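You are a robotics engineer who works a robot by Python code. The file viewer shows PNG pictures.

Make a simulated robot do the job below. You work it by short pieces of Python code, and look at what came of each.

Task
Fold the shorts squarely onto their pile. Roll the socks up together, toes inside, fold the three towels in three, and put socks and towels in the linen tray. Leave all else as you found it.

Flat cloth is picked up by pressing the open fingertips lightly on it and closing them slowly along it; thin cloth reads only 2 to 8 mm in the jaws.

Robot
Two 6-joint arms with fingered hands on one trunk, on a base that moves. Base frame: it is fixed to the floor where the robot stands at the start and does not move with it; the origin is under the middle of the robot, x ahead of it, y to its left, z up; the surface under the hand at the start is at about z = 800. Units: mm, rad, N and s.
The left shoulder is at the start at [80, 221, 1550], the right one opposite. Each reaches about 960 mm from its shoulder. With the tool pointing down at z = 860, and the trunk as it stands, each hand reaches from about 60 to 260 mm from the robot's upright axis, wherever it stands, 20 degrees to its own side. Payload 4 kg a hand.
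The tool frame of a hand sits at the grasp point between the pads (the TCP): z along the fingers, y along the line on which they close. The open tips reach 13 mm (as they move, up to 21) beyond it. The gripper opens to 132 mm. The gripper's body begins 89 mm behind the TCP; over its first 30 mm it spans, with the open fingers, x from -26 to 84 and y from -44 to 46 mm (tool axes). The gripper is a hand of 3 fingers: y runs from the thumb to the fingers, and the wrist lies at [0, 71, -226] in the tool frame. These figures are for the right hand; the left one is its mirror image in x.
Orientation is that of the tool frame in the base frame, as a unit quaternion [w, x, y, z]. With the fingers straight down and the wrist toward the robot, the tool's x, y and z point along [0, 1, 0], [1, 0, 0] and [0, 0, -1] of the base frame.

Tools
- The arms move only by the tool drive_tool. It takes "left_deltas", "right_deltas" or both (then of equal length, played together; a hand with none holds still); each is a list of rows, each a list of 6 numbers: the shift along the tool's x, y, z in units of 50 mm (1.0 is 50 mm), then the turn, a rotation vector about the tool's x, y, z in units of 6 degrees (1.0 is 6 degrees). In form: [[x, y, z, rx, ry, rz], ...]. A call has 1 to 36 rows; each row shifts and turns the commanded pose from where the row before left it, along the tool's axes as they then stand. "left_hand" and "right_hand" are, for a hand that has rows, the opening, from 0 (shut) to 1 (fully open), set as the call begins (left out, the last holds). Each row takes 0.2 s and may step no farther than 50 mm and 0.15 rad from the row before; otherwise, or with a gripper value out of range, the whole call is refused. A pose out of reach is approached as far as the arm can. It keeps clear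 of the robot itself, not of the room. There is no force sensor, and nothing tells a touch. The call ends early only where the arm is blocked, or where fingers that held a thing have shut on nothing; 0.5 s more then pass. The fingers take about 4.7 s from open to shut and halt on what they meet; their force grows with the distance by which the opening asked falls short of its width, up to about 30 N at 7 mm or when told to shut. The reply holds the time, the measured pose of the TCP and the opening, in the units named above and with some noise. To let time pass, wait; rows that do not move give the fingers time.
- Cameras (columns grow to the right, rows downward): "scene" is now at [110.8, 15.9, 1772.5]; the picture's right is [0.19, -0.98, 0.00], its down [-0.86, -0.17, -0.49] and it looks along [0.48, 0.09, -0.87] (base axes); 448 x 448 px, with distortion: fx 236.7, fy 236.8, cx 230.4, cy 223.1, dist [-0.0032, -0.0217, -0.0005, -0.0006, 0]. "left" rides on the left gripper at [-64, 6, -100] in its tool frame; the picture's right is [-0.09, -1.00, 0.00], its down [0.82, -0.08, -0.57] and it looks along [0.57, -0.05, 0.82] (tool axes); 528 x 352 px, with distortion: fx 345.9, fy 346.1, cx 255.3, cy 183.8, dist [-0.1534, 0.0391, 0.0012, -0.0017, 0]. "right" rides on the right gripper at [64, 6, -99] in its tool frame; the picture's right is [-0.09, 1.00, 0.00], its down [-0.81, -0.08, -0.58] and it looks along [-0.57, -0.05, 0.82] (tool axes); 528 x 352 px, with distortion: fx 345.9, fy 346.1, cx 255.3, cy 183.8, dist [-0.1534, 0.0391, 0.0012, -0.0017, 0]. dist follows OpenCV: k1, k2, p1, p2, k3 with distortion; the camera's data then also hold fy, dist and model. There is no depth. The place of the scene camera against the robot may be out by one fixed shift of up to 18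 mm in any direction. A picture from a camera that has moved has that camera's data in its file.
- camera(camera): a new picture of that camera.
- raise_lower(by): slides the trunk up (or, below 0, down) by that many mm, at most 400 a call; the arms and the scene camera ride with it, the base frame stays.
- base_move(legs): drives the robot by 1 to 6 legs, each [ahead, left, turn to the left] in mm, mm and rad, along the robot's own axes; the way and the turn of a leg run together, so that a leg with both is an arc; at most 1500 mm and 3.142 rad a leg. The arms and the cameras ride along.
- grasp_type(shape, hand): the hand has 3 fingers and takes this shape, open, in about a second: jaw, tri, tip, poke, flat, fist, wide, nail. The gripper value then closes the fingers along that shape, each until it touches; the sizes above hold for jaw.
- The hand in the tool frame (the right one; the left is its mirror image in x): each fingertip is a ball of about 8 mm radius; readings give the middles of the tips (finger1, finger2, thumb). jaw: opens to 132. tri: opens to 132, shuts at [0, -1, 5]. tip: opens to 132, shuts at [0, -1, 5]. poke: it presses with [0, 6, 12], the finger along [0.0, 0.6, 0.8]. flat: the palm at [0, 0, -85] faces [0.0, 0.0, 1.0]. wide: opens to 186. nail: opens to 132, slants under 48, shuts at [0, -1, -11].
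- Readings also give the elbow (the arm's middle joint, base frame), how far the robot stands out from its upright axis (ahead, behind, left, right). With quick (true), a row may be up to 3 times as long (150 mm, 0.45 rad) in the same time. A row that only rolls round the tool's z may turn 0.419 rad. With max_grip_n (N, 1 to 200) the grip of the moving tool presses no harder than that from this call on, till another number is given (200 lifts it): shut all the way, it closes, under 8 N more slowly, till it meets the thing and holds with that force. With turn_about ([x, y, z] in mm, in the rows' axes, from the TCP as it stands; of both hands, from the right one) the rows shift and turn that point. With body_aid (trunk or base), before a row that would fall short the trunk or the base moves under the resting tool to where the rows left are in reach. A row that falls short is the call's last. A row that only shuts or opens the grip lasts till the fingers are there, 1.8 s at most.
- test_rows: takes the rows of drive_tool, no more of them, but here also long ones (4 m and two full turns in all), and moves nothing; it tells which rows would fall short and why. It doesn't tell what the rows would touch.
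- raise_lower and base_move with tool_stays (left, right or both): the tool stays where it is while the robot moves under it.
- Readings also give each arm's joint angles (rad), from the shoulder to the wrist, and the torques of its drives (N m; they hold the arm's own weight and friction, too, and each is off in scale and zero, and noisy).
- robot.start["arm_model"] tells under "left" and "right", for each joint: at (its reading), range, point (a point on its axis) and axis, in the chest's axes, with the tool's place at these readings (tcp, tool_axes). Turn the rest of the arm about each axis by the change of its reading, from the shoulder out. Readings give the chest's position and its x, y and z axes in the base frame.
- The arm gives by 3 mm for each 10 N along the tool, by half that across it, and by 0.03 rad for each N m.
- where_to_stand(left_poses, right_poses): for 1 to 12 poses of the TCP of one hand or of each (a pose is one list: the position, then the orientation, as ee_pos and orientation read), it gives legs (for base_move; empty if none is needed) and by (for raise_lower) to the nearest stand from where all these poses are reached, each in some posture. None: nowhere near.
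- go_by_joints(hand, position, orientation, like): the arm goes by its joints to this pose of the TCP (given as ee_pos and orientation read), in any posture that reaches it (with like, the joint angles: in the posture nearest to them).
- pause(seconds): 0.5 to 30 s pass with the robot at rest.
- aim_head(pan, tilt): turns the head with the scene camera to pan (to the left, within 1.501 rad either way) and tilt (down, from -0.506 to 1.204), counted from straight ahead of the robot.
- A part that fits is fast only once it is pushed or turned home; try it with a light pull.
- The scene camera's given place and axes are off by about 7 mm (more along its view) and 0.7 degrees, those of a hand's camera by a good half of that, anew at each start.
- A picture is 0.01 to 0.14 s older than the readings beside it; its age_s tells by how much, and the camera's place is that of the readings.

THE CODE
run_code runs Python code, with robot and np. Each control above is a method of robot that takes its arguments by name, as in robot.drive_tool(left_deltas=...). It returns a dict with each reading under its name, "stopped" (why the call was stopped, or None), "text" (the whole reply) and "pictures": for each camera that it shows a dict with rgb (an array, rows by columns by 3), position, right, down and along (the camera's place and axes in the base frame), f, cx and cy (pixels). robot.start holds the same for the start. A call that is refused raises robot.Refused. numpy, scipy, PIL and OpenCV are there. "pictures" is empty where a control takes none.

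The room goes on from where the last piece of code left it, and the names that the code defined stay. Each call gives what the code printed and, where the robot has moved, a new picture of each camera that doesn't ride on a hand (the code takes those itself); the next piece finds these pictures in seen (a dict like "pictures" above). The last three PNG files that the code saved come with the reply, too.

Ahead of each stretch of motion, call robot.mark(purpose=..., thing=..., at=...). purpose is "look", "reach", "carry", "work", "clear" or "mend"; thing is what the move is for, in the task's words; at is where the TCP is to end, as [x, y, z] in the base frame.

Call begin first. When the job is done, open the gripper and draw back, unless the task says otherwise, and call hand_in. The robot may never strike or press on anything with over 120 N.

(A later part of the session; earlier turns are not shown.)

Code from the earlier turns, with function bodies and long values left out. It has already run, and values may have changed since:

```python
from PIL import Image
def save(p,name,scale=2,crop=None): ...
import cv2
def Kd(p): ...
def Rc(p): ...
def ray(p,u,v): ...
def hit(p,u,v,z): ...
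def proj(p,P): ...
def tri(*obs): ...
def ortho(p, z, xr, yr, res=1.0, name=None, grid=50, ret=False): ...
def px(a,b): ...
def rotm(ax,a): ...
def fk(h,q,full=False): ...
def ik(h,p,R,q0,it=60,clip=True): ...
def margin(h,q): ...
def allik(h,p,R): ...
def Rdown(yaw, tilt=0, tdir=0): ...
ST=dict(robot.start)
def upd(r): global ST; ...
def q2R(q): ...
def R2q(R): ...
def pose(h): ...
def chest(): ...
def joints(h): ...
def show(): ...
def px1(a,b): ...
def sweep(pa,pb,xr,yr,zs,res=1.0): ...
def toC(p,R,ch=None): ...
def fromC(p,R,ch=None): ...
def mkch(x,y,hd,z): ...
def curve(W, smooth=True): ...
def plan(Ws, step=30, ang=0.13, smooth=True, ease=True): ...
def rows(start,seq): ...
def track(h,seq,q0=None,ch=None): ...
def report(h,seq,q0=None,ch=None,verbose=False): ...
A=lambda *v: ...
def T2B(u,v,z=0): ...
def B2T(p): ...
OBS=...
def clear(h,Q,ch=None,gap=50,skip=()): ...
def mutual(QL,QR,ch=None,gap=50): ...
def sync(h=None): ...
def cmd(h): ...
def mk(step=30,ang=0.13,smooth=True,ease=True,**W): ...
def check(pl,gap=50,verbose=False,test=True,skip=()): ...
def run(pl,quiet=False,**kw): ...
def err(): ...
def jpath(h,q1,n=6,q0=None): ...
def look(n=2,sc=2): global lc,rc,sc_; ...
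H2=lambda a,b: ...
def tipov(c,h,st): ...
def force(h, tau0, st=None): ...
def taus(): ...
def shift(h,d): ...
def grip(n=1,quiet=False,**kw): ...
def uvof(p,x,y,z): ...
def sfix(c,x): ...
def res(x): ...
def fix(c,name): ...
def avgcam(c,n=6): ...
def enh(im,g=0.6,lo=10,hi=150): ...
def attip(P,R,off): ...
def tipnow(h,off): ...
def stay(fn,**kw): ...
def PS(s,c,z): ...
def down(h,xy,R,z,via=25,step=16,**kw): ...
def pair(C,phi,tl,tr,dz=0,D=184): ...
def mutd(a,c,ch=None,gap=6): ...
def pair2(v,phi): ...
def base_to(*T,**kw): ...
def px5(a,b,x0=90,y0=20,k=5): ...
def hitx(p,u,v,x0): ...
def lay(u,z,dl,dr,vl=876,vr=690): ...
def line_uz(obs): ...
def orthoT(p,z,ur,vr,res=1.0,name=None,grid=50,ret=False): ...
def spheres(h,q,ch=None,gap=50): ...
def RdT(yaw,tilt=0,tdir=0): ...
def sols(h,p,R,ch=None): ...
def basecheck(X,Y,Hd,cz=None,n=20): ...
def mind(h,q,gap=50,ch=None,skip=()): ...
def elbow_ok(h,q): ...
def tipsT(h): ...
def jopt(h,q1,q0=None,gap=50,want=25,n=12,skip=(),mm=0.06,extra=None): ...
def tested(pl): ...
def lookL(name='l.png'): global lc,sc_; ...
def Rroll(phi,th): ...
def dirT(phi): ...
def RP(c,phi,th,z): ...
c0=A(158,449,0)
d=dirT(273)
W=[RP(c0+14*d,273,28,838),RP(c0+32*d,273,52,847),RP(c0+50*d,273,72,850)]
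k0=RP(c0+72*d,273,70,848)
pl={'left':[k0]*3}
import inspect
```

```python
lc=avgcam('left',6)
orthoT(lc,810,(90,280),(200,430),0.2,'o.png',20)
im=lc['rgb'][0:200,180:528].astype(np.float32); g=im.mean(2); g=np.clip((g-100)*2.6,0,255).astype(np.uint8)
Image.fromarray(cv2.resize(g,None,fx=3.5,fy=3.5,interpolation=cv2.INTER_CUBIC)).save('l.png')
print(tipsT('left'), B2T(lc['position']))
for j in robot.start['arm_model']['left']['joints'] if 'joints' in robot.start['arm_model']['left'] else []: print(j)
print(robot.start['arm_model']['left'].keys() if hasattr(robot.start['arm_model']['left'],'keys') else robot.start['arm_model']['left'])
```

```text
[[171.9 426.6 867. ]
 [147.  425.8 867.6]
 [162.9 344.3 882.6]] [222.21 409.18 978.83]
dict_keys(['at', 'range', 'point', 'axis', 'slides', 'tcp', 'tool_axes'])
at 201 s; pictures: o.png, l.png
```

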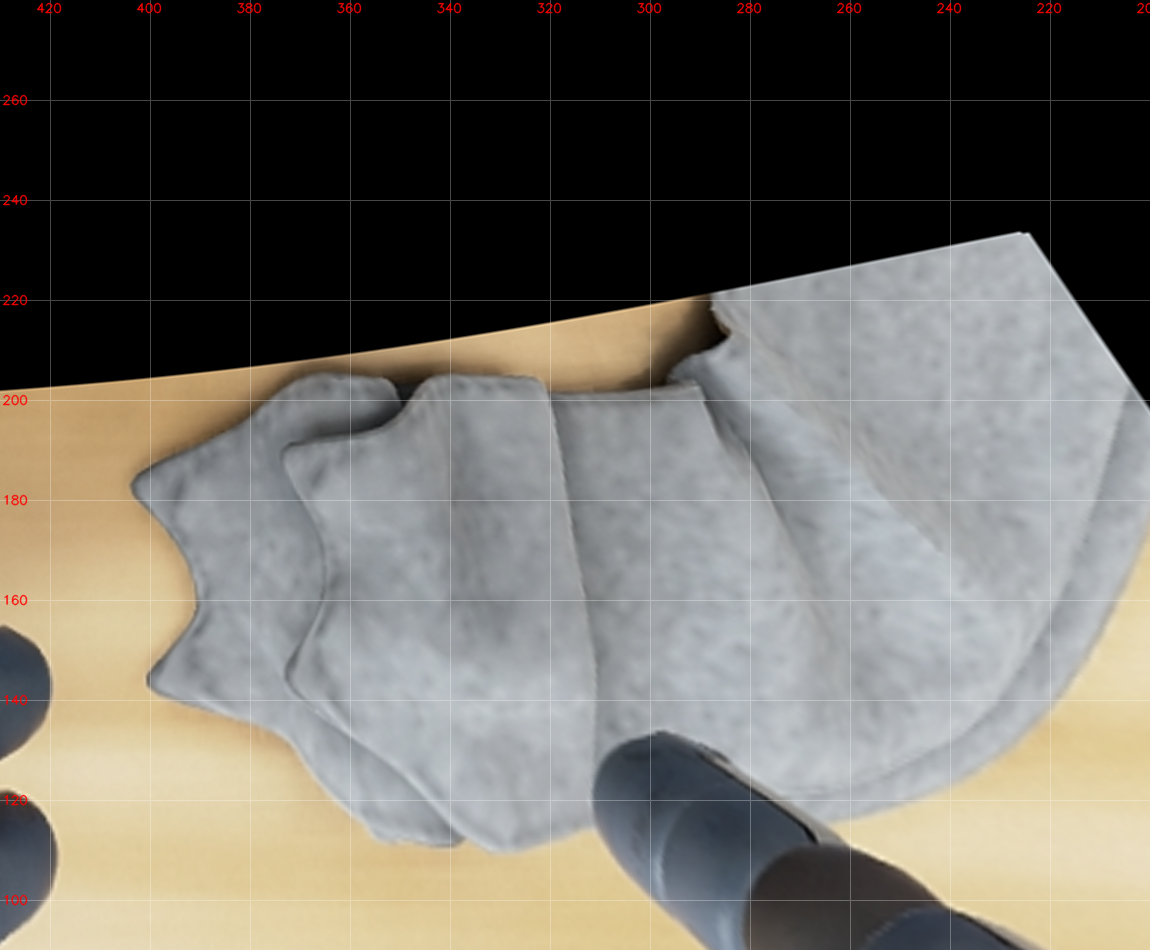

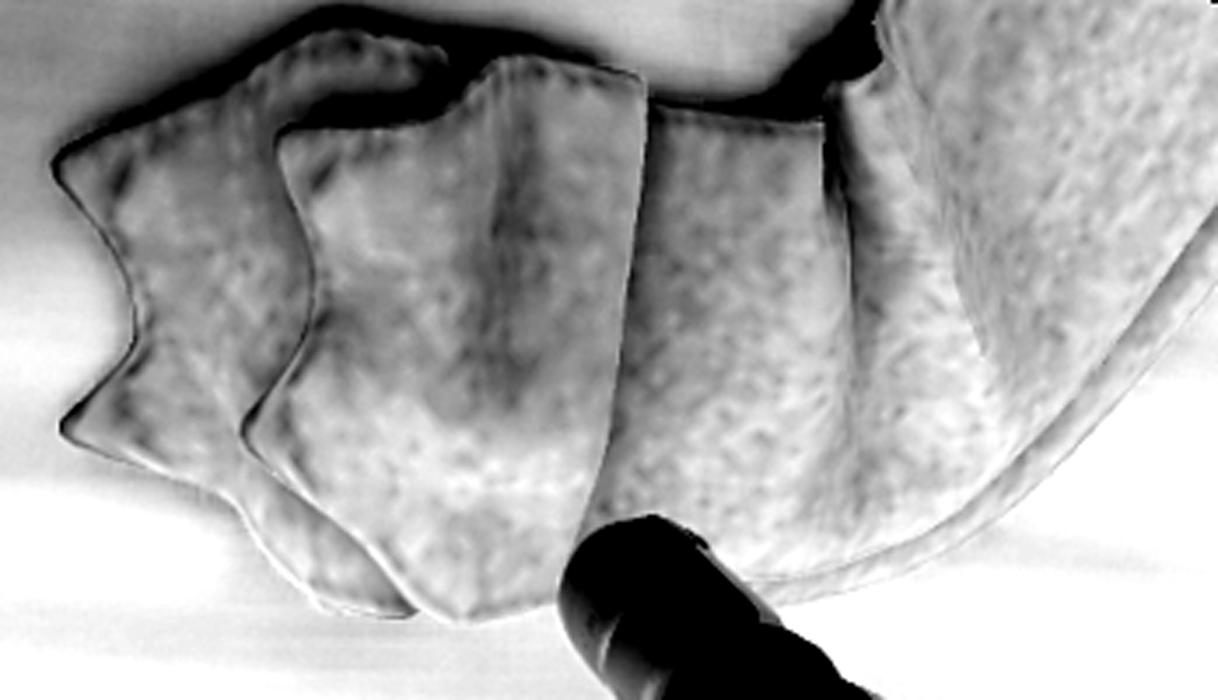

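```python
print(np.round(robot.start['arm_model']['left']['range'],2))
print(ST['left_fingertips'], [k for k in ST.keys()])
def FP(c,z,phi,th,g):
    # pose that puts the midpoint of the two finger balls at table (c,z)
    R=Rroll(phi,th); return (T2B(c[0],c[1],z)-R@A(0,g/2+8,5),R)
def TP(c,z,phi,th,g):
    R=Rroll(phi,th); return (T2B(c[0],c[1],z)-R@A(0,-g/2-9,4),R)
for th in(-30,-40,-45):
    pl=mk(left=[FP((164,425),835,271,th,40),FP((164,420),811,271,th,40),FP((164,385),810,271,th,40)],step=20)
    print(th); check(pl,gap=30)
```

```text
[[-1.87  1.87]
 [-1.15  2.16]
 [ 0.    0.  ]
 [ 0.03  2.57]
 [-2.86  2.86]
 [-2.01  2.01]
 [-3.    3.  ]]
[[-12.5, 40.7, 5.7], [12.4, 41.0, 4.9], [0.3, -42.6, 3.8]] ['stopped', 'text', 'time', 'left_ee_pos', 'left_orientation', 'left_finger_gap', 'left_shape', 'left_fingertips', 'left_joint angles', 'left_joint torques', 'left_elbow', 'right_ee_pos', 'right_orientation', 'right_finger_gap', 'right_shape', 'right_fingertips', 'right_joint angles', 'right_joint torques', 'right_elbow', 'trunk travel left (down, up)', 'robot x, y, heading', 'stands out', 'chest position', 'chest axes', 'head pan, tilt', 'pictures', 'arm_model', "left joints allow a turn about the tool's z of", "right joints allow a turn about the tool's z of"]
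-30
left n 7 maxerr 0.0001 minmargin 0.09@2 maxdq 0.12 q_end [ 0.37  0.08  1.44  1.2  -1.82  1.42]
  clear left {'table/tip': (3, 'tip', 6), 'table': (31, 'hand3', 5), 'shelf': (16, 'wrist', 2), 'pile': (46, 'wrist', 2), 'towels': (41, 'wrist', 6)}
  mutual (322, 'upper', 'upper', 6)
  test: every row is in reach
left fingertips at the last pose, as now bent (base frame): [[594.0, 27.0, 803.0], [570.0, 25.0, 803.0], [588.0, -47.0, 845.0]]
-40
left n 9 maxerr 0.0000 minmargin 0.03@4 maxdq 0.12 q_end [ 0.43  0.12  1.3   1.33 -1.89  1.35]
  clear left {'table/tip': (3, 'tip', 7), 'table': (24, 'hand3', 6), 'shelf': (7, 'wrist', 2), 'pile': (37, 'wrist', 2), 'towels': (11, 'wrist', 7)}
  mutual (322, 'upper', 'upper', 8)
  test: every row is in reach
left fingertips at the last pose, as now bent (base frame): [[594.0, 26.0, 801.0], [570.0, 24.0, 801.0], [587.0, -39.0, 855.0]]
-45
left n 9 maxerr 0.0001 minmargin 0.00@5 maxdq 0.14 q_end [ 0.46  0.15  1.21  1.4  -1.92  1.32]
  clear left {'table/tip': (4, 'tip', 8), 'table': (20, 'hand3', 7), 'shelf': (6, 'wrist', 2), 'pile': (36, 'wrist', 2), 'towels': (-5, 'wrist', 8)}
  mutual (322, 'upper', 'upper', 8)
  test: every row is in reach
left fingertips at the last pose, as now bent (base frame): [[594.0, 25.0, 800.0], [570.0, 23.0, 800.0], [587.0, -35.0, 860.0]]
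at 201 s; pictures: scene
```

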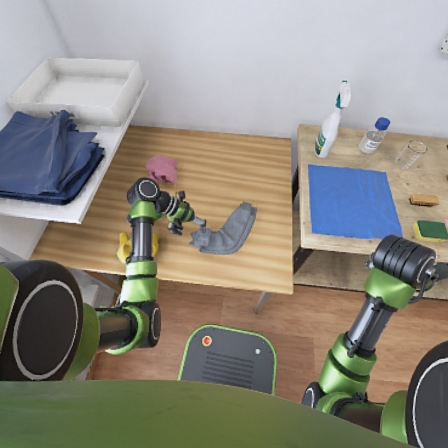

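```python
print(OBS)
print(B2T(ST['left_elbow']), ST['chest position'], ST['robot x, y, heading'], ST['trunk travel left (down, up)'])
clear('left',[joints('left')],gap=80)
```

```text
{'table': ((0, 0, 770), (785, 995, 802)), 'shelf': ((33, 598, 1105), (700, 1010, 1130)), 'tray': ((355, 610, 1130), (635, 985, 1215)), 'other': ((140, -900, 860), (800, -2, 903)), 'lwall': ((-800, 980, 0), (900, 1200, 2500)), 'bwall': ((800, -2000, 0), (900, 1200, 2500)), 'bottle': ((590, -130, 900), (690, -30, 1170)), 'pile': ((72, 617, 1128), (355, 935, 1200)), 'towels': ((40, 535, 800), (560, 700, 872))}
[-180.17  425.88 1041.  ] [114.4, -202.0, 1414.8] [117.3, -204.0, 0.007] [-667.0, 173.0]
  clear left {'table/tip': (57, 'tip', 0), 'shelf': (40, 'wrist', 0)}
at 201 s; pictures: none, as the robot has not moved
```

```python
lc0=lc
pl=mk(left=[FP((163,428),832,271,-20,40),FP((163,421),812,271,-32,40)],step=16)
check(pl,gap=45)
robot.mark(purpose='reach',thing='socks',at=[float(x) for x in pl['left'][-1][0]])
run(pl,left_hand=0.32)
print(tipsT('left'))
lc=avgcam('left',5); save(lc,'l.png',2)
```

```text
left n 5 maxerr 0.0001 minmargin 0.10@4 maxdq 0.12 q_end [ 0.46  0.12  1.38  1.21 -1.91  1.38]
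  clear left {'table/tip': (1, 'tip', 4), 'table': (30, 'hand3', 4), 'shelf': (26, 'wrist', 2), 'pile': (56, 'wrist', 2), 'towels': (37, 'wrist', 4)}
  mutual (321, 'elbow', 'elbow', 0)
  test: every row is in reach
left fingertips at the last pose, as now bent (base frame): [[591.0, 62.0, 805.0], [567.0, 60.0, 805.0], [585.0, -9.0, 850.0]]
t 202.8 stopped None base [117.3, -204.0, 0.007] chest [114.4, -201.8, 1414.8]
left [581.5, 29.2, 830.1] gap 42.2 q [ 0.46  0.11  1.39  1.21 -1.91  1.38] tau [ 0.19 11.15  7.33  0.92 -0.22 -0.04]
right [491.1, -562.3, 1029.7] gap 37.7 q [ 0.22 -0.23  2.52 -0.75 -1.87 -1.66] tau [ 0.3   4.84  7.05 -0.47  0.39  0.51]
   left meas-cmd [-0.01  0.34 -0.98] rot [ 0.17  0.06 -0.05] tips [[-12.2, 28.4, 5.1], [12.7, 29.3, 5.1], [0.1, -30.9, 3.4]]
   right meas-cmd [ 0.77 -1.92 -0.32] rot [0.07 0.05 0.09] tips [[12.4, 27.1, 4.5], [-11.8, 27.5, 5.2], [0.0, -27.6, 4.1]]
[[175.2 421.9 810.8]
 [150.3 422.2 810.3]
 [163.8 372.2 843.5]]
at 203 s; pictures: scene, l.png
```

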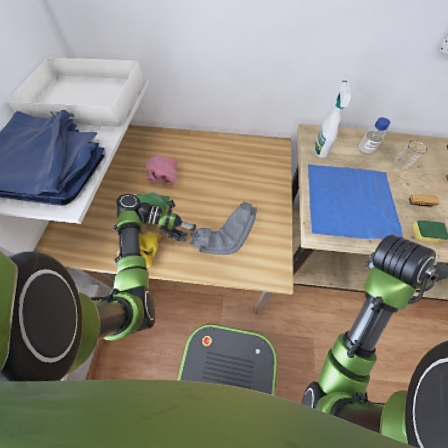

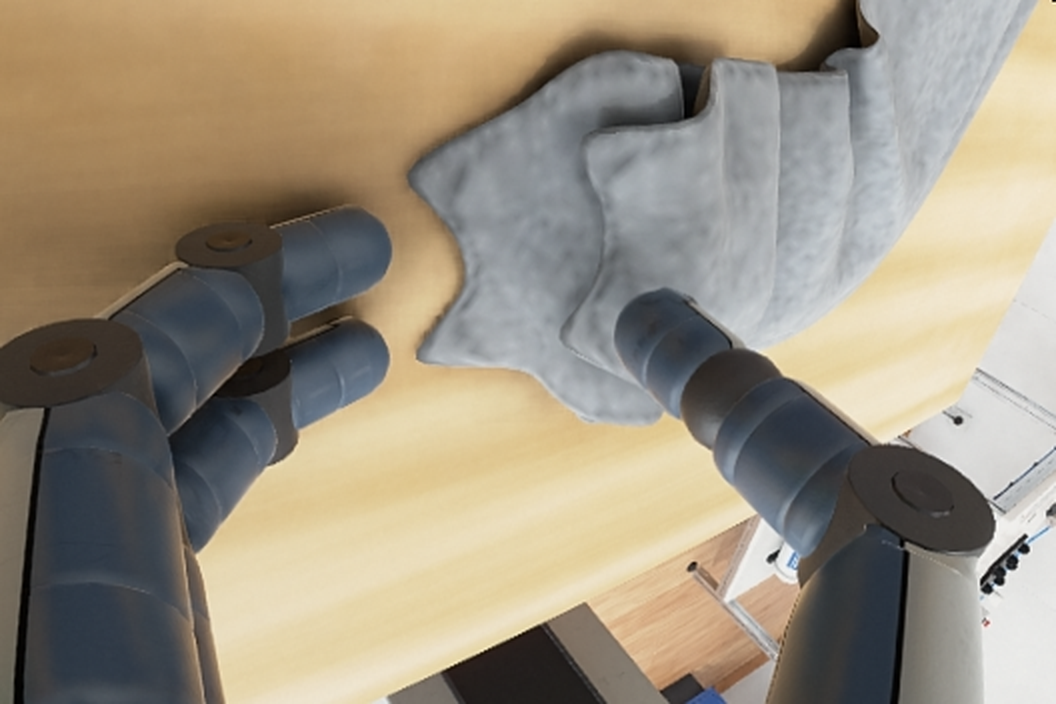

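```python
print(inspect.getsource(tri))
pairs={'lowtipA':((390,95),(408,177)),'lowtipB':((394,245),(416,357)),'uptipA':((520,74),(586,136)),'uptipB':((499,246),(560,339)),'frontcreaseFar':((728,44),(775,65)),'wrinkleFar':((830,66),(847,72)),'lowcreaseFar':((618,30),(679,63))}
for k,(a,b) in pairs.items():
    r=tri([(lc0,(a[0]/2-.25,a[1]/2-.25)),(lc,(b[0]/2-.25,b[1]/2-.25))]) if len(inspect.signature(tri).parameters)==1 else None
    print(k,r)
```

```text
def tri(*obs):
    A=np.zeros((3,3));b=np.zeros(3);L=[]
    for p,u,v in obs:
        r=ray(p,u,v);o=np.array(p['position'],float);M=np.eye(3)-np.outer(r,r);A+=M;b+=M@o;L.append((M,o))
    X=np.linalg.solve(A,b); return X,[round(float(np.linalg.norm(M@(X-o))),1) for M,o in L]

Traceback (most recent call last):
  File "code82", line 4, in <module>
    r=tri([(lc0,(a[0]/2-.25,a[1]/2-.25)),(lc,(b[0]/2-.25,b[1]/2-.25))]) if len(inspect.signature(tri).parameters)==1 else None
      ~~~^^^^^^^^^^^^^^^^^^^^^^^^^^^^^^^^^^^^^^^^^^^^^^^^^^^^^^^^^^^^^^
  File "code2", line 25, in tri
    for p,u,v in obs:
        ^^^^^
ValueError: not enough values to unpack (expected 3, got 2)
at 203 s; pictures: none, as the robot has not moved
```

```python
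def T3(c0,c1,pairs,sc=2):
    for k,(a,b) in pairs.items():
        X,e=tri((c0,a[0]/sc-.25,a[1]/sc-.25),(c1,b[0]/sc-.25,b[1]/sc-.25)); print(k,B2T(X).round(1),e)
T3(lc0,lc,pairs)
```

```text
lowtipA [181.2 403.4 802.6] [0.3, 0.3]
lowtipB [140.3 400.2 802.3] [0.2, 0.2]
uptipA [191.7 374.8 816.8] [0.0, 0.0]
uptipB [148.7 374.5 818.7] [0.1, 0.1]
frontcreaseFar [205.2 325.1 816.2] [0.1, 0.1]
wrinkleFar [204.3 294.  814.6] [0.0, 0.0]
lowcreaseFar [204.3 352.7 814.7] [0.3, 0.3]
at 203 s; pictures: none, as the robot has not moved
```

```python
def TF(T,F,phi,u=None):
    # T,F: (s,z) of thumb and finger ball centres along rolling line through ORG with azimuth phi; returns pose and opening
    ds=T[0]-F[0]; dz=F[1]-T[1]; d=np.hypot(ds,dz); g=max(d-17,0); th=np.degrees(np.arctan2(dz,ds))+np.degrees(np.arctan2(1.3,d))
    e=A(np.cos(np.radians(phi)),np.sin(np.radians(phi)),0); c=A(ORG[0],ORG[1],0)+e*T[0]
    return TP(c[:2],T[1],phi,th,g),g/132,th
ORG=(162,348)
P,o,th=TF((0,817),(-64,810.5),271); print(o,th)
pl=mk(left=[P],step=10,ang=0.09)
robot.mark(purpose='reach',thing='socks',at=[float(x) for x in P[0]])
run(pl,left_hand=float(o))
print(tipsT('left')); lc1=lc
lc=avgcam('left',5); save(lc,'l.png',2)
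```

```text
0.35855478259643125 -4.641511017573902
t 204.8 stopped None base [117.3, -204.0, 0.007] chest [113.8, -202.2, 1414.9]
left [580.9, 10.3, 820.0] gap 46.2 q [ 0.2   0.02  1.66  0.78 -1.73  1.55] tau [-0.28  6.86  5.37  0.13 -0.07 -0.02]
right [490.9, -562.5, 1029.5] gap 37.7 q [ 0.22 -0.23  2.52 -0.75 -1.87 -1.66] tau [ 0.58  5.39  6.66 -0.51  0.33  0.56]
   left meas-cmd [0.07 0.56 1.66] rot [ 0.06 -0.27 -0.2 ] tips [[-12.2, 30.7, 5.8], [11.8, 30.7, 4.6], [0.6, -31.8, 4.2]]
   right meas-cmd [ 0.94 -1.87 -0.7 ] rot [0.06 0.07 0.09] tips [[12.4, 27.1, 4.5], [-11.8, 27.5, 5.2], [0.0, -27.6, 4.1]]
[[173.4 411.7 811.8]
 [149.3 411.5 812.9]
 [161.4 349.4 818.4]]
at 205 s; pictures: scene, l.png
```

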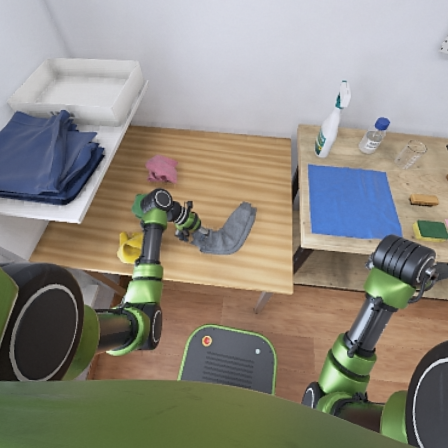

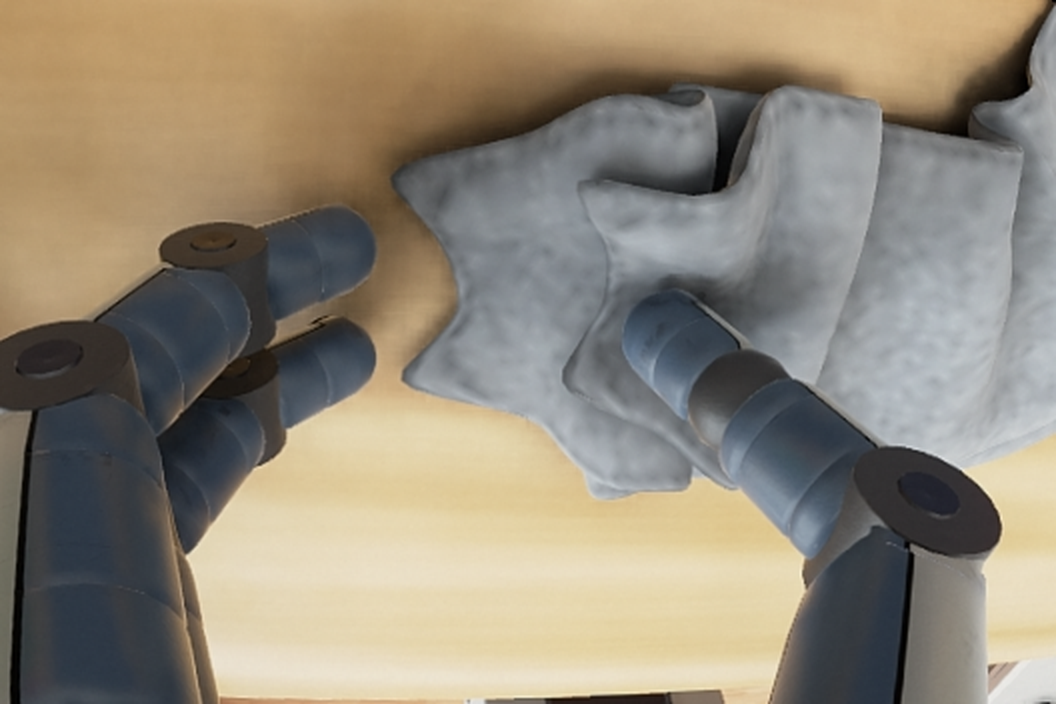

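```python
def tfrun(seq,phi,h='left',show_=True,**kw):
    Ps=[TF(T,F,phi) for T,F in seq]
    run({h:[p[0] for p in Ps]},quiet=not show_,**{h+'_hand':float(Ps[-1][1])},**kw); print(tipsT(h))
ORG=(162,349)
robot.mark(purpose='work',thing='socks',at=[float(x) for x in TF((0,818.5),(-41,809.5),271)[0][0]])
tfrun([((0,818.5),(-57,809.7)),((0,818.5),(-52,809.5)),((0,818.5),(-46.5,809.5)),((0,818.5),(-41,809.5))],271)
lc2=lc; lc=avgcam('left',5); save(lc,'l.png',2)
```

```text
t 206.3 stopped None base [117.3, -204.0, 0.007] chest [114.2, -202.1, 1414.8]
left [581.9, 0.5, 818.5] gap 25.8 q [ 0.23  0.02  1.62  0.88 -1.74  1.53] tau [-0.04  8.51  7.34  0.57 -0.08  0.01]
right [491.1, -562.4, 1029.7] gap 37.7 q [ 0.22 -0.23  2.52 -0.75 -1.87 -1.66] tau [ 0.8   4.68  7.74 -0.41  0.4   0.53]
   left meas-cmd [0.21 0.75 0.02] rot [ 0.27 -0.02 -0.19] tips [[-11.9, 18.9, 4.8], [12.0, 19.6, 5.6], [-0.1, -23.4, 4.4]]
   right meas-cmd [ 0.86 -1.83 -0.33] rot [0.06 0.06 0.09] tips [[12.4, 27.1, 4.5], [-11.8, 27.5, 5.2], [0.0, -27.6, 4.1]]
[[173.5 389.5 810.4]
 [149.6 389.7 809.5]
 [162.3 347.8 818.4]]
at 207 s; pictures: scene, l.png
```

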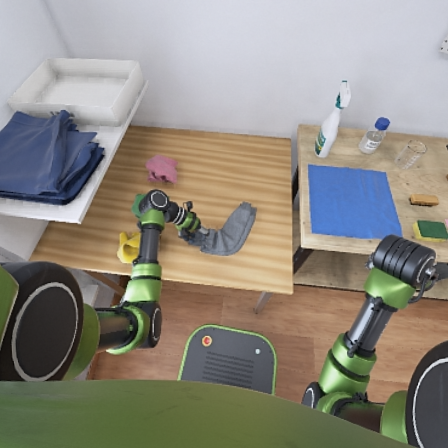

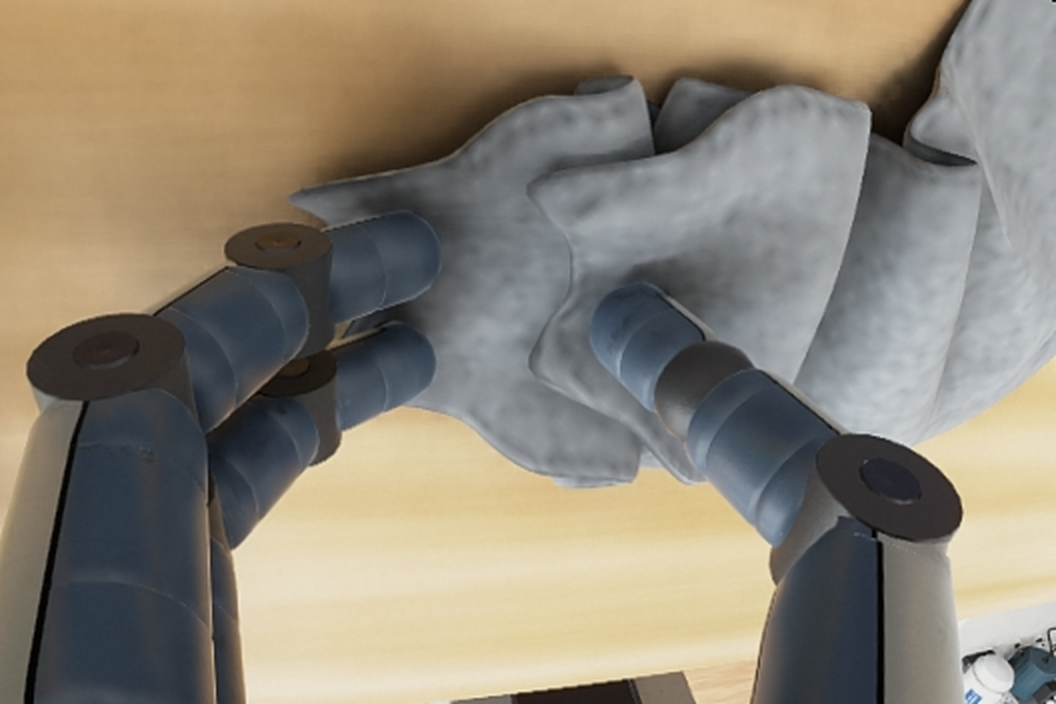

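```python
tfrun([((0,818.8),(-41,807.8)),((0,818.8),(-35,808)),((0,818.8),(-29,809.5))],271,show_=False)
lc3=avgcam('left',3); save(lc3,'l0.png',2)
Ps=[TF((0,818.8),F,271)[0] for F in[(-24,814),(-19,819),(-17,821)]]
run({'left':Ps},left_hand=0.0,quiet=True); grip(1,left=0.0)
print(tipsT('left'))
lc=avgcam('left',5); save(lc,'l.png',2)
```

```text
[[173.5 377.  810.7]
 [149.3 376.1 810.8]
 [161.5 351.9 818.7]]
Traceback (most recent call last):
  File "code86", line 4, in <module>
    run({'left':Ps},left_hand=0.0,quiet=True); grip(1,left=0.0)
    ~~~^^^^^^^^^^^^^^^^^^^^^^^^^^^^^^^^^^^^^^
  File "code9", line 55, in run
    r=upd(robot.drive_tool(**{h+'_deltas':rows(cmd(h),pl[h][i:i+36]) for h in pl},**kw))
          ~~~~~~~~~~~~~~~~^^^^^^^^^^^^^^^^^^^^^^^^^^^^^^^^^^^^^^^^^^^^^^^^^^^^^^^^^^^^^
Refused: row 2 steps farther than a row can; nothing moved
at 208 s; pictures: scene, l0.png
```

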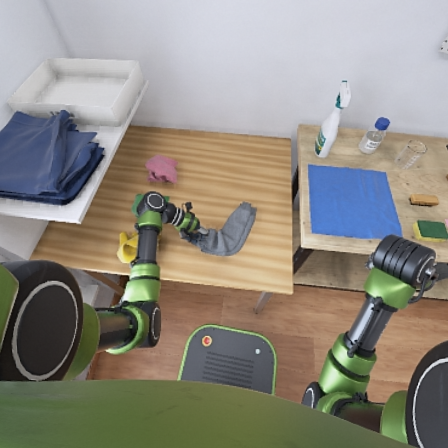

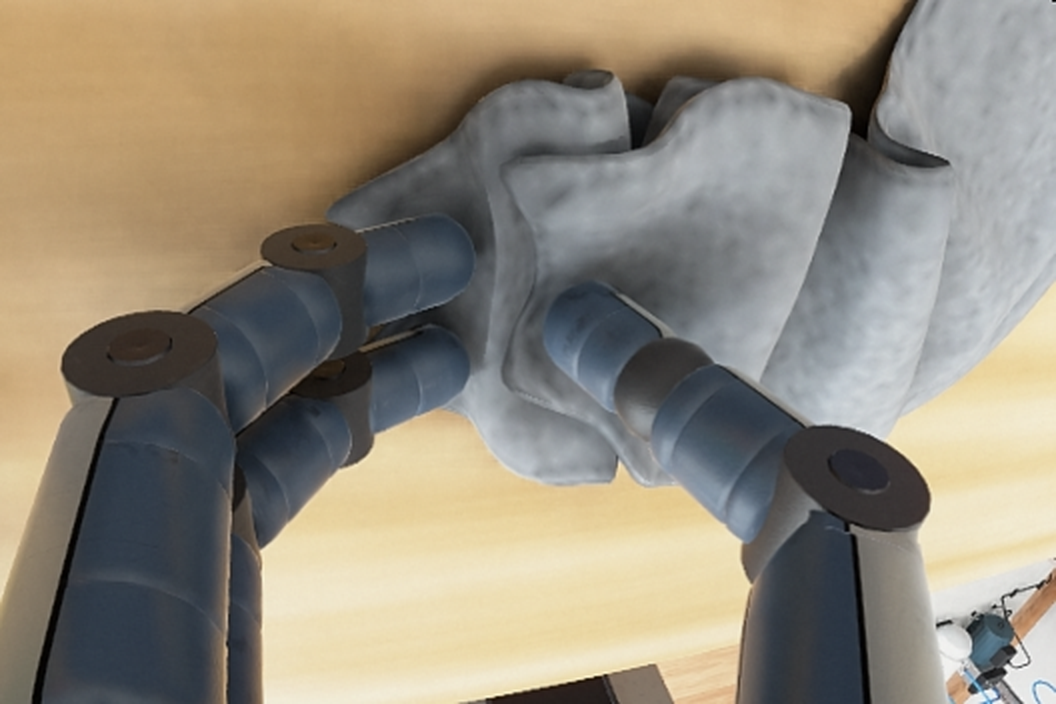

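```python
P=TP((162,353),819,271,0,1)
pl=mk(left=[P],step=8,ang=0.1,ease=False); print(len(pl['left']))
run(pl,left_hand=0.0,quiet=True); grip(1,left=0.0)
pl=mk(left=[RP((162,375),271,-5,850),RP((162,410),271,-12,868)],step=14); check(pl,gap=10,test=False)
robot.mark(purpose='mend',thing='socks',at=[float(x) for x in pl['left'][-1][0]])
run(pl)
lookL(); orthoT(sc_,805,(50,450),(100,600),0.5,'o.png',50)
```

```text
3
t 210.1 stopped None base [117.3, -204.0, 0.007] chest [114.3, -202.3, 1414.8]
left [582.2, -8.9, 822.4] gap 0.0 q [ 0.1   0.01  1.7   0.7  -1.69  1.63] tau [-0.28  8.51  7.83  0.48  0.02  0.  ]
right [491.1, -562.6, 1029.5] gap 37.7 q [ 0.22 -0.23  2.52 -0.75 -1.87 -1.66] tau [ 0.66  4.75  7.35 -0.45  0.35  0.54]
   left meas-cmd [-0.31 -0.31 -0.56] rot [ 0.13 -0.34 -0.21] tips [[-11.8, 2.7, 4.6], [12.0, 4.8, 6.3], [-0.5, -7.0, 5.1]]
   right meas-cmd [ 0.83 -1.87 -0.42] rot [0.05 0.05 0.09] tips [[12.4, 27.1, 4.5], [-11.8, 27.5, 5.2], [0.0, -27.6, 4.1]]
left n 7 maxerr 0.0000 minmargin 0.11@6 maxdq 0.05 q_end [ 0.34  0.06  1.71  0.93 -1.9   1.57]
  clear left {'table/tip': (14, 'tip', 0), 'table': (58, 'hand3', 0), 'shelf': (21, 'wrist', 6), 'pile': (50, 'wrist', 6)}
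  mutual (310, 'elbow', 'elbow', 0)
t 212.0 stopped None base [117.3, -204.0, 0.007] chest [114.5, -202.0, 1414.8]
left [579.0, 38.3, 867.4] gap 0.0 q [ 0.34  0.05  1.73  0.93 -1.9   1.57] tau [ 0.27 10.29  7.77  0.56 -0.05 -0.04]
right [491.2, -562.4, 1029.6] gap 37.7 q [ 0.22 -0.23  2.52 -0.75 -1.87 -1.66] tau [ 0.74  4.86  7.44 -0.52  0.28  0.47]
   left meas-cmd [-0.47 -0.53 -0.6 ] rot [ 0.63 -0.18 -0.17] tips [[-11.8, 2.7, 4.6], [12.0, 4.8, 6.3], [-0.1, -5.5, 4.2]]
   right meas-cmd [ 0.77 -1.85 -0.39] rot [0.07 0.05 0.09] tips [[12.4, 27.1, 4.5], [-11.8, 27.5, 5.2], [0.0, -27.6, 4.1]]
at 212 s; pictures: scene, l.png, o.png
```

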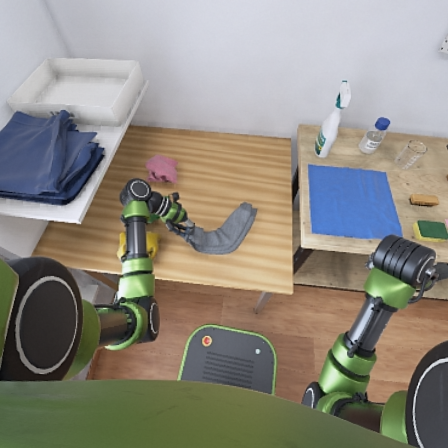

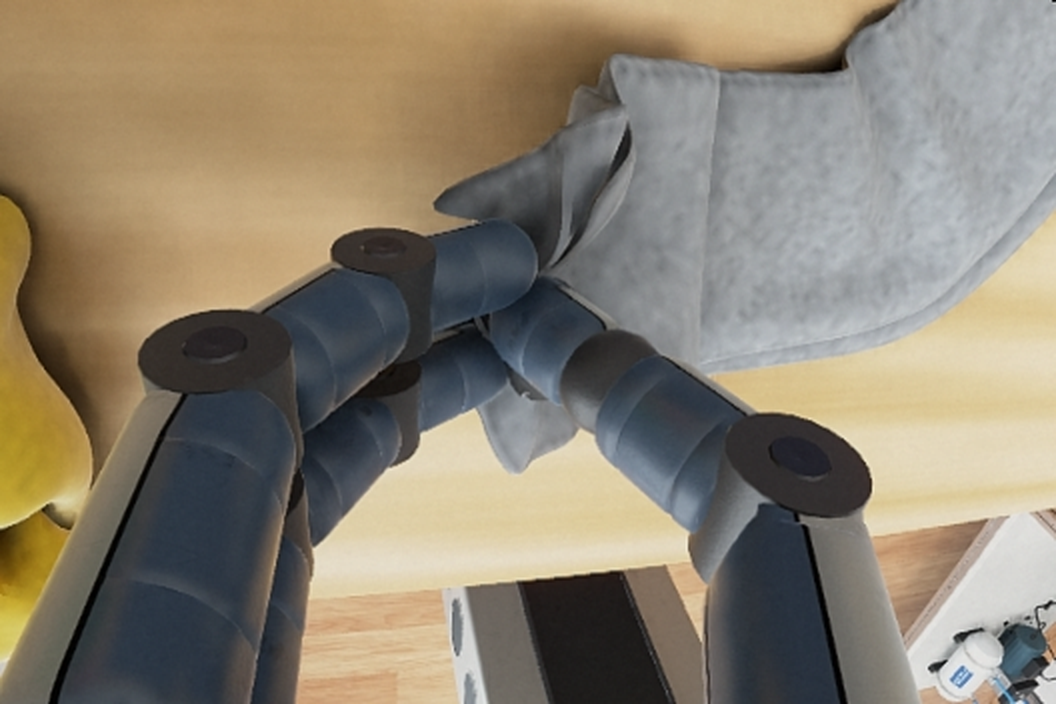

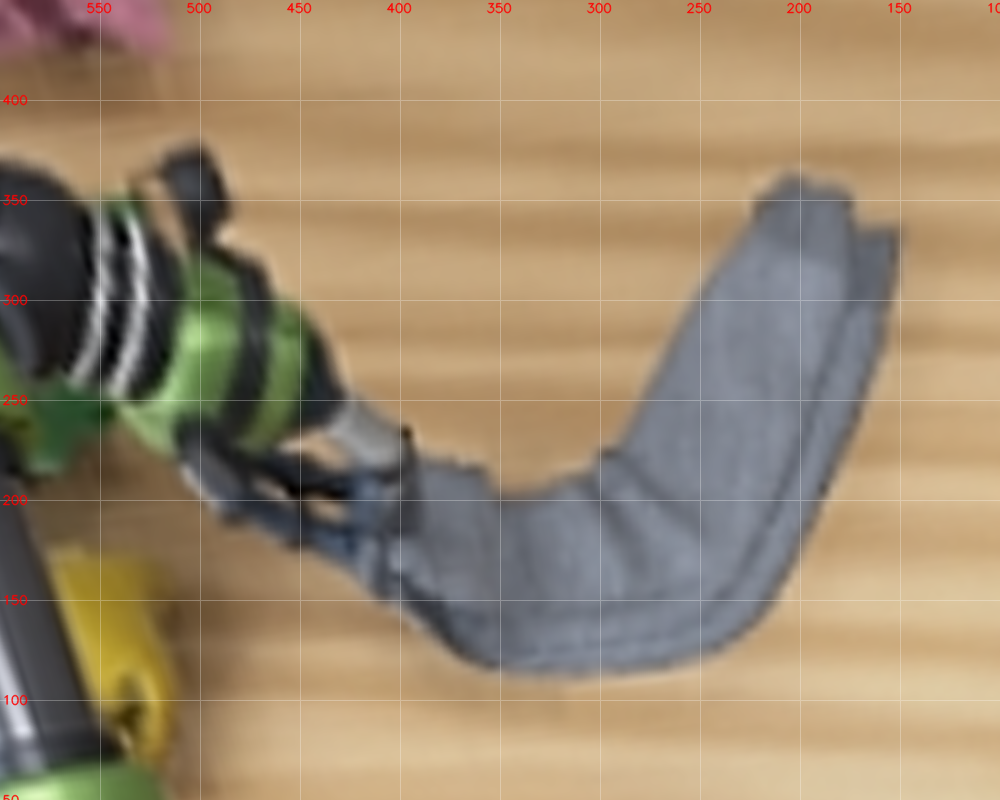

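```python
pl=mk(left=[RP((162,412),271,15,851),RP((162,399),271,42,838),RP((162,373),271,55,832)],step=14,ang=0.13)
check(pl,gap=10)
robot.mark(purpose='work',thing='socks',at=[float(x) for x in pl['left'][-1][0]])
run(pl); print(tipsT('left'))
lookL(); orthoT(sc_,805,(50,450),(100,600),0.5,'o.png',50)
```

```text
left n 11 maxerr 0.0000 minmargin 0.12@0 maxdq 0.13 q_end [-0.38  0.14  1.45 -0.24 -1.71  2.01]
  clear left {'table/tip': (8, 'tip', 10), 'table': (11, 'hand5', 10), 'shelf': (27, 'wrist', 0), 'pile': (55, 'wrist', 0)}
  mutual (283, 'elbow', 'elbow', 10)
  test: every row is in reach
left fingertips at the last pose, as now bent (base frame): [[593.0, 9.0, 831.0], [569.0, 9.0, 832.0], [582.0, 2.0, 824.0]]
t 214.6 stopped None base [117.3, -204.0, 0.007] chest [114.7, -203.0, 1414.8]
left [581.4, 1.2, 831.5] gap 0.0 q [-0.39  0.14  1.46 -0.24 -1.71  2.02] tau [-0.7  11.74  7.53 -0.4  -0.03  0.05]
right [491.3, -563.1, 1029.3] gap 37.7 q [ 0.22 -0.23  2.52 -0.75 -1.87 -1.66] tau [ 1.18  4.55  7.12 -0.44  0.38  0.49]
   left meas-cmd [-0.52 -0.72 -0.5 ] rot [ 0.34 -0.17  0.02] tips [[-12.1, 2.2, 4.1], [12.0, 4.8, 6.3], [-0.1, -5.5, 4.2]]
   right meas-cmd [ 0.71 -1.9  -0.33] rot [0.13 0.01 0.11] tips [[12.4, 27.1, 4.5], [-11.8, 27.5, 5.2], [0.0, -27.6, 4.1]]
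[[173.4 377.2 831. ]
 [149.3 380.  831.8]
 [161.5 372.6 824.6]]
at 215 s; pictures: scene, l.png, o.png
```

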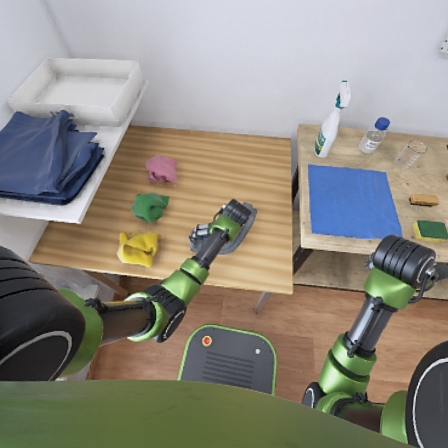

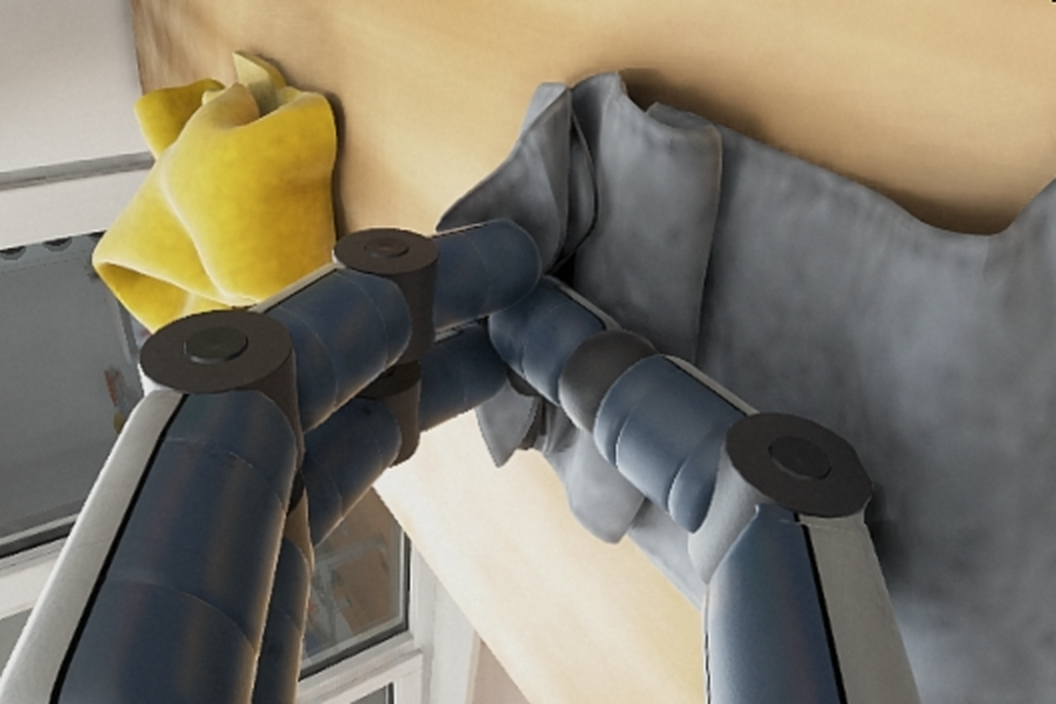

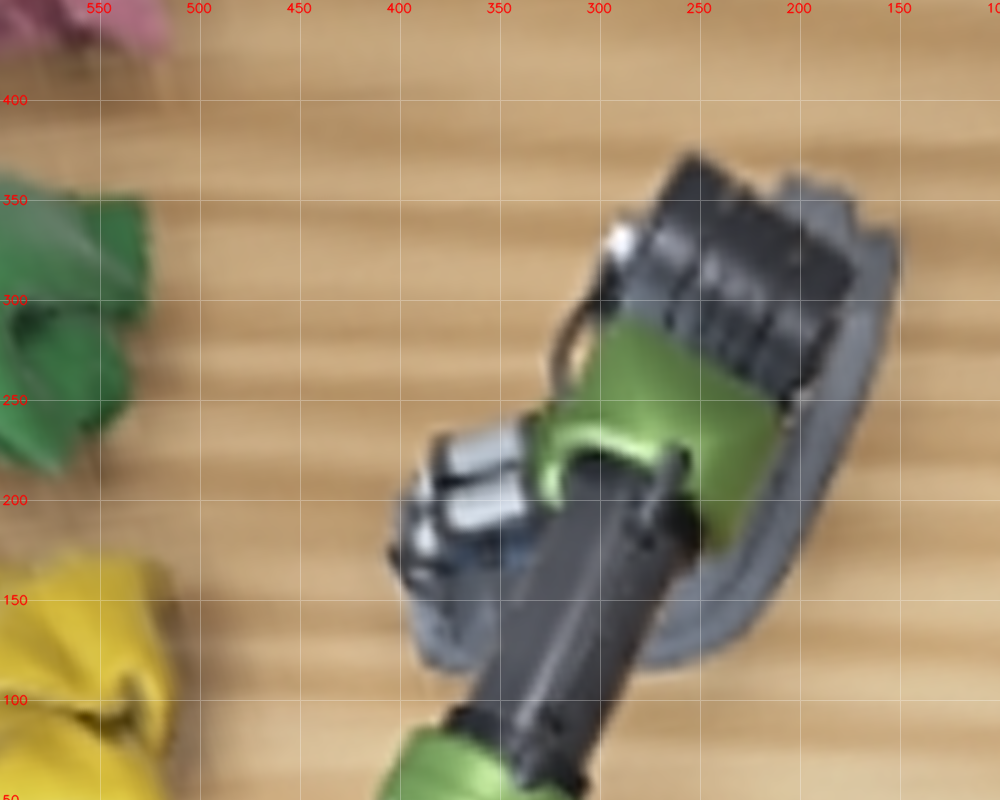

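```python
for n,px in {'crease':(720,135),'loop':(655,105),'corner':(620,72),'c2':(570,88),'c3':(540,86),'tip':(440,225),'heel':(990,235),'nearA':(612,542),'nearB':(500,466)}.items():
    print(n,[B2T(hit(lc,px[0]/2,px[1]/2,z)).round(0).tolist() for z in(805,815,825,835)])
save(lc,'l.png',5,(200,20,400,290))
```

```text
crease [[198.0, 357.0, 805.0], [201.0, 350.0, 815.0], [204.0, 342.0, 825.0], [208.0, 335.0, 835.0]]
loop [[199.0, 371.0, 805.0], [202.0, 362.0, 815.0], [205.0, 353.0, 825.0], [208.0, 344.0, 835.0]]
corner [[202.0, 381.0, 805.0], [205.0, 371.0, 815.0], [207.0, 361.0, 825.0], [210.0, 351.0, 835.0]]
c2 [[196.0, 393.0, 805.0], [199.0, 382.0, 815.0], [203.0, 370.0, 825.0], [206.0, 359.0, 835.0]]
c3 [[194.0, 402.0, 805.0], [197.0, 390.0, 815.0], [201.0, 377.0, 825.0], [205.0, 365.0, 835.0]]
tip [[149.0, 437.0, 805.0], [158.0, 421.0, 815.0], [166.0, 404.0, 825.0], [175.0, 388.0, 835.0]]
heel [[201.0, 315.0, 805.0], [204.0, 313.0, 815.0], [206.0, 310.0, 825.0], [209.0, 307.0, 835.0]]
nearA [[106.0, 356.0, 805.0], [120.0, 349.0, 815.0], [133.0, 342.0, 825.0], [147.0, 334.0, 835.0]]
nearB [[94.0, 399.0, 805.0], [109.0, 387.0, 815.0], [124.0, 375.0, 825.0], [139.0, 363.0, 835.0]]
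at 215 s; pictures: l.png
```

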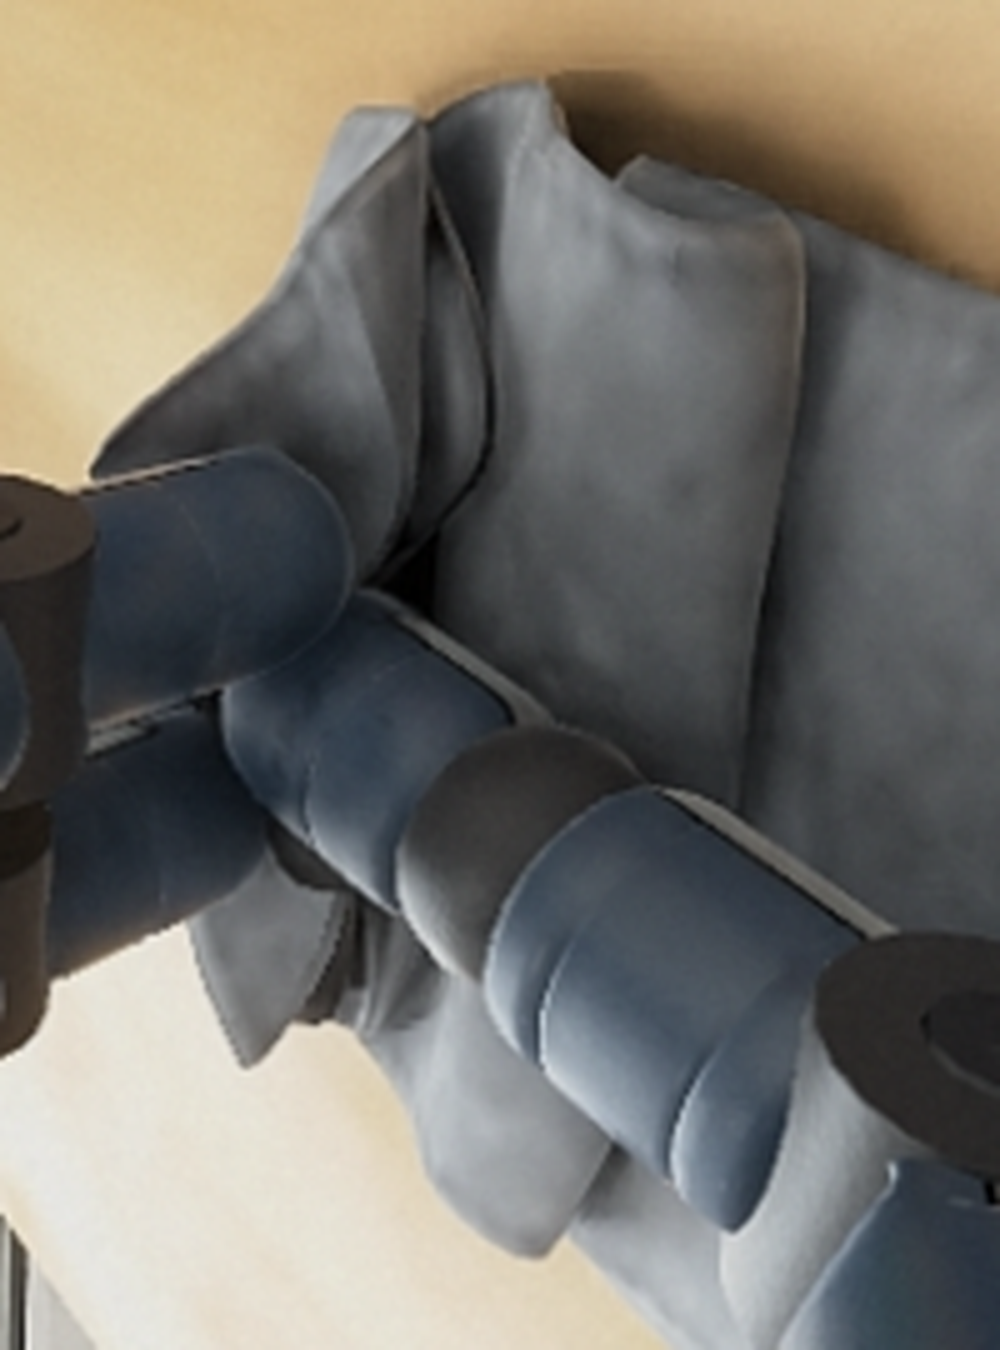

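```python
pl=mk(left=[RP((162,360),271,55,831)],step=8); run(pl,quiet=True)
grip(1,left=0.12,quiet=True)
pl=mk(left=[RP((162,338),271,55,842),RP((162,335),271,40,866),RP((163,380),271,0,872)],step=16,ang=0.14)
check(pl,gap=40,test=False)
robot.mark(purpose='reach',thing='socks',at=[float(x) for x in pl['left'][-1][0]])
run({'left':pl['left'][:3]},quiet=True)
lcA=avgcam('left',3); save(lcA,'l0.png',2)
run({'left':pl['left'][3:]},left_hand=0.36)
lookL()
```

```text
left n 10 maxerr 0.0001 minmargin 0.18@9 maxdq 0.14 q_end [ 0.15  0.04  1.81  0.72 -1.83  1.69]
  clear left {'table/tip': (-3, 'tip', 0), 'table': (7, 'hand5', 0)}
  mutual (255, 'wrist', 'wrist', 2)
t 220.6 stopped None base [117.3, -204.0, 0.007] chest [114.3, -202.1, 1414.8]
left [581.9, 8.3, 870.9] gap 46.6 q [ 0.15  0.03  1.82  0.72 -1.82  1.69] tau [ 0.14  9.79  7.67  0.59  0.03 -0.06]
right [491.1, -562.5, 1029.6] gap 37.7 q [ 0.22 -0.23  2.52 -0.75 -1.87 -1.66] tau [ 0.49  4.66  7.39 -0.51  0.37  0.47]
   left meas-cmd [-0.56 -0.67 -1.1 ] rot [ 0.12 -0.22 -0.21] tips [[-12.4, 32.2, 5.8], [11.9, 32.2, 4.8], [-0.7, -33.4, 4.8]]
   right meas-cmd [ 0.83 -1.89 -0.39] rot [0.06 0.05 0.09] tips [[12.4, 27.1, 4.5], [-11.8, 27.5, 5.2], [0.0, -27.6, 4.1]]
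at 221 s; pictures: scene, l0.png, l.png
```

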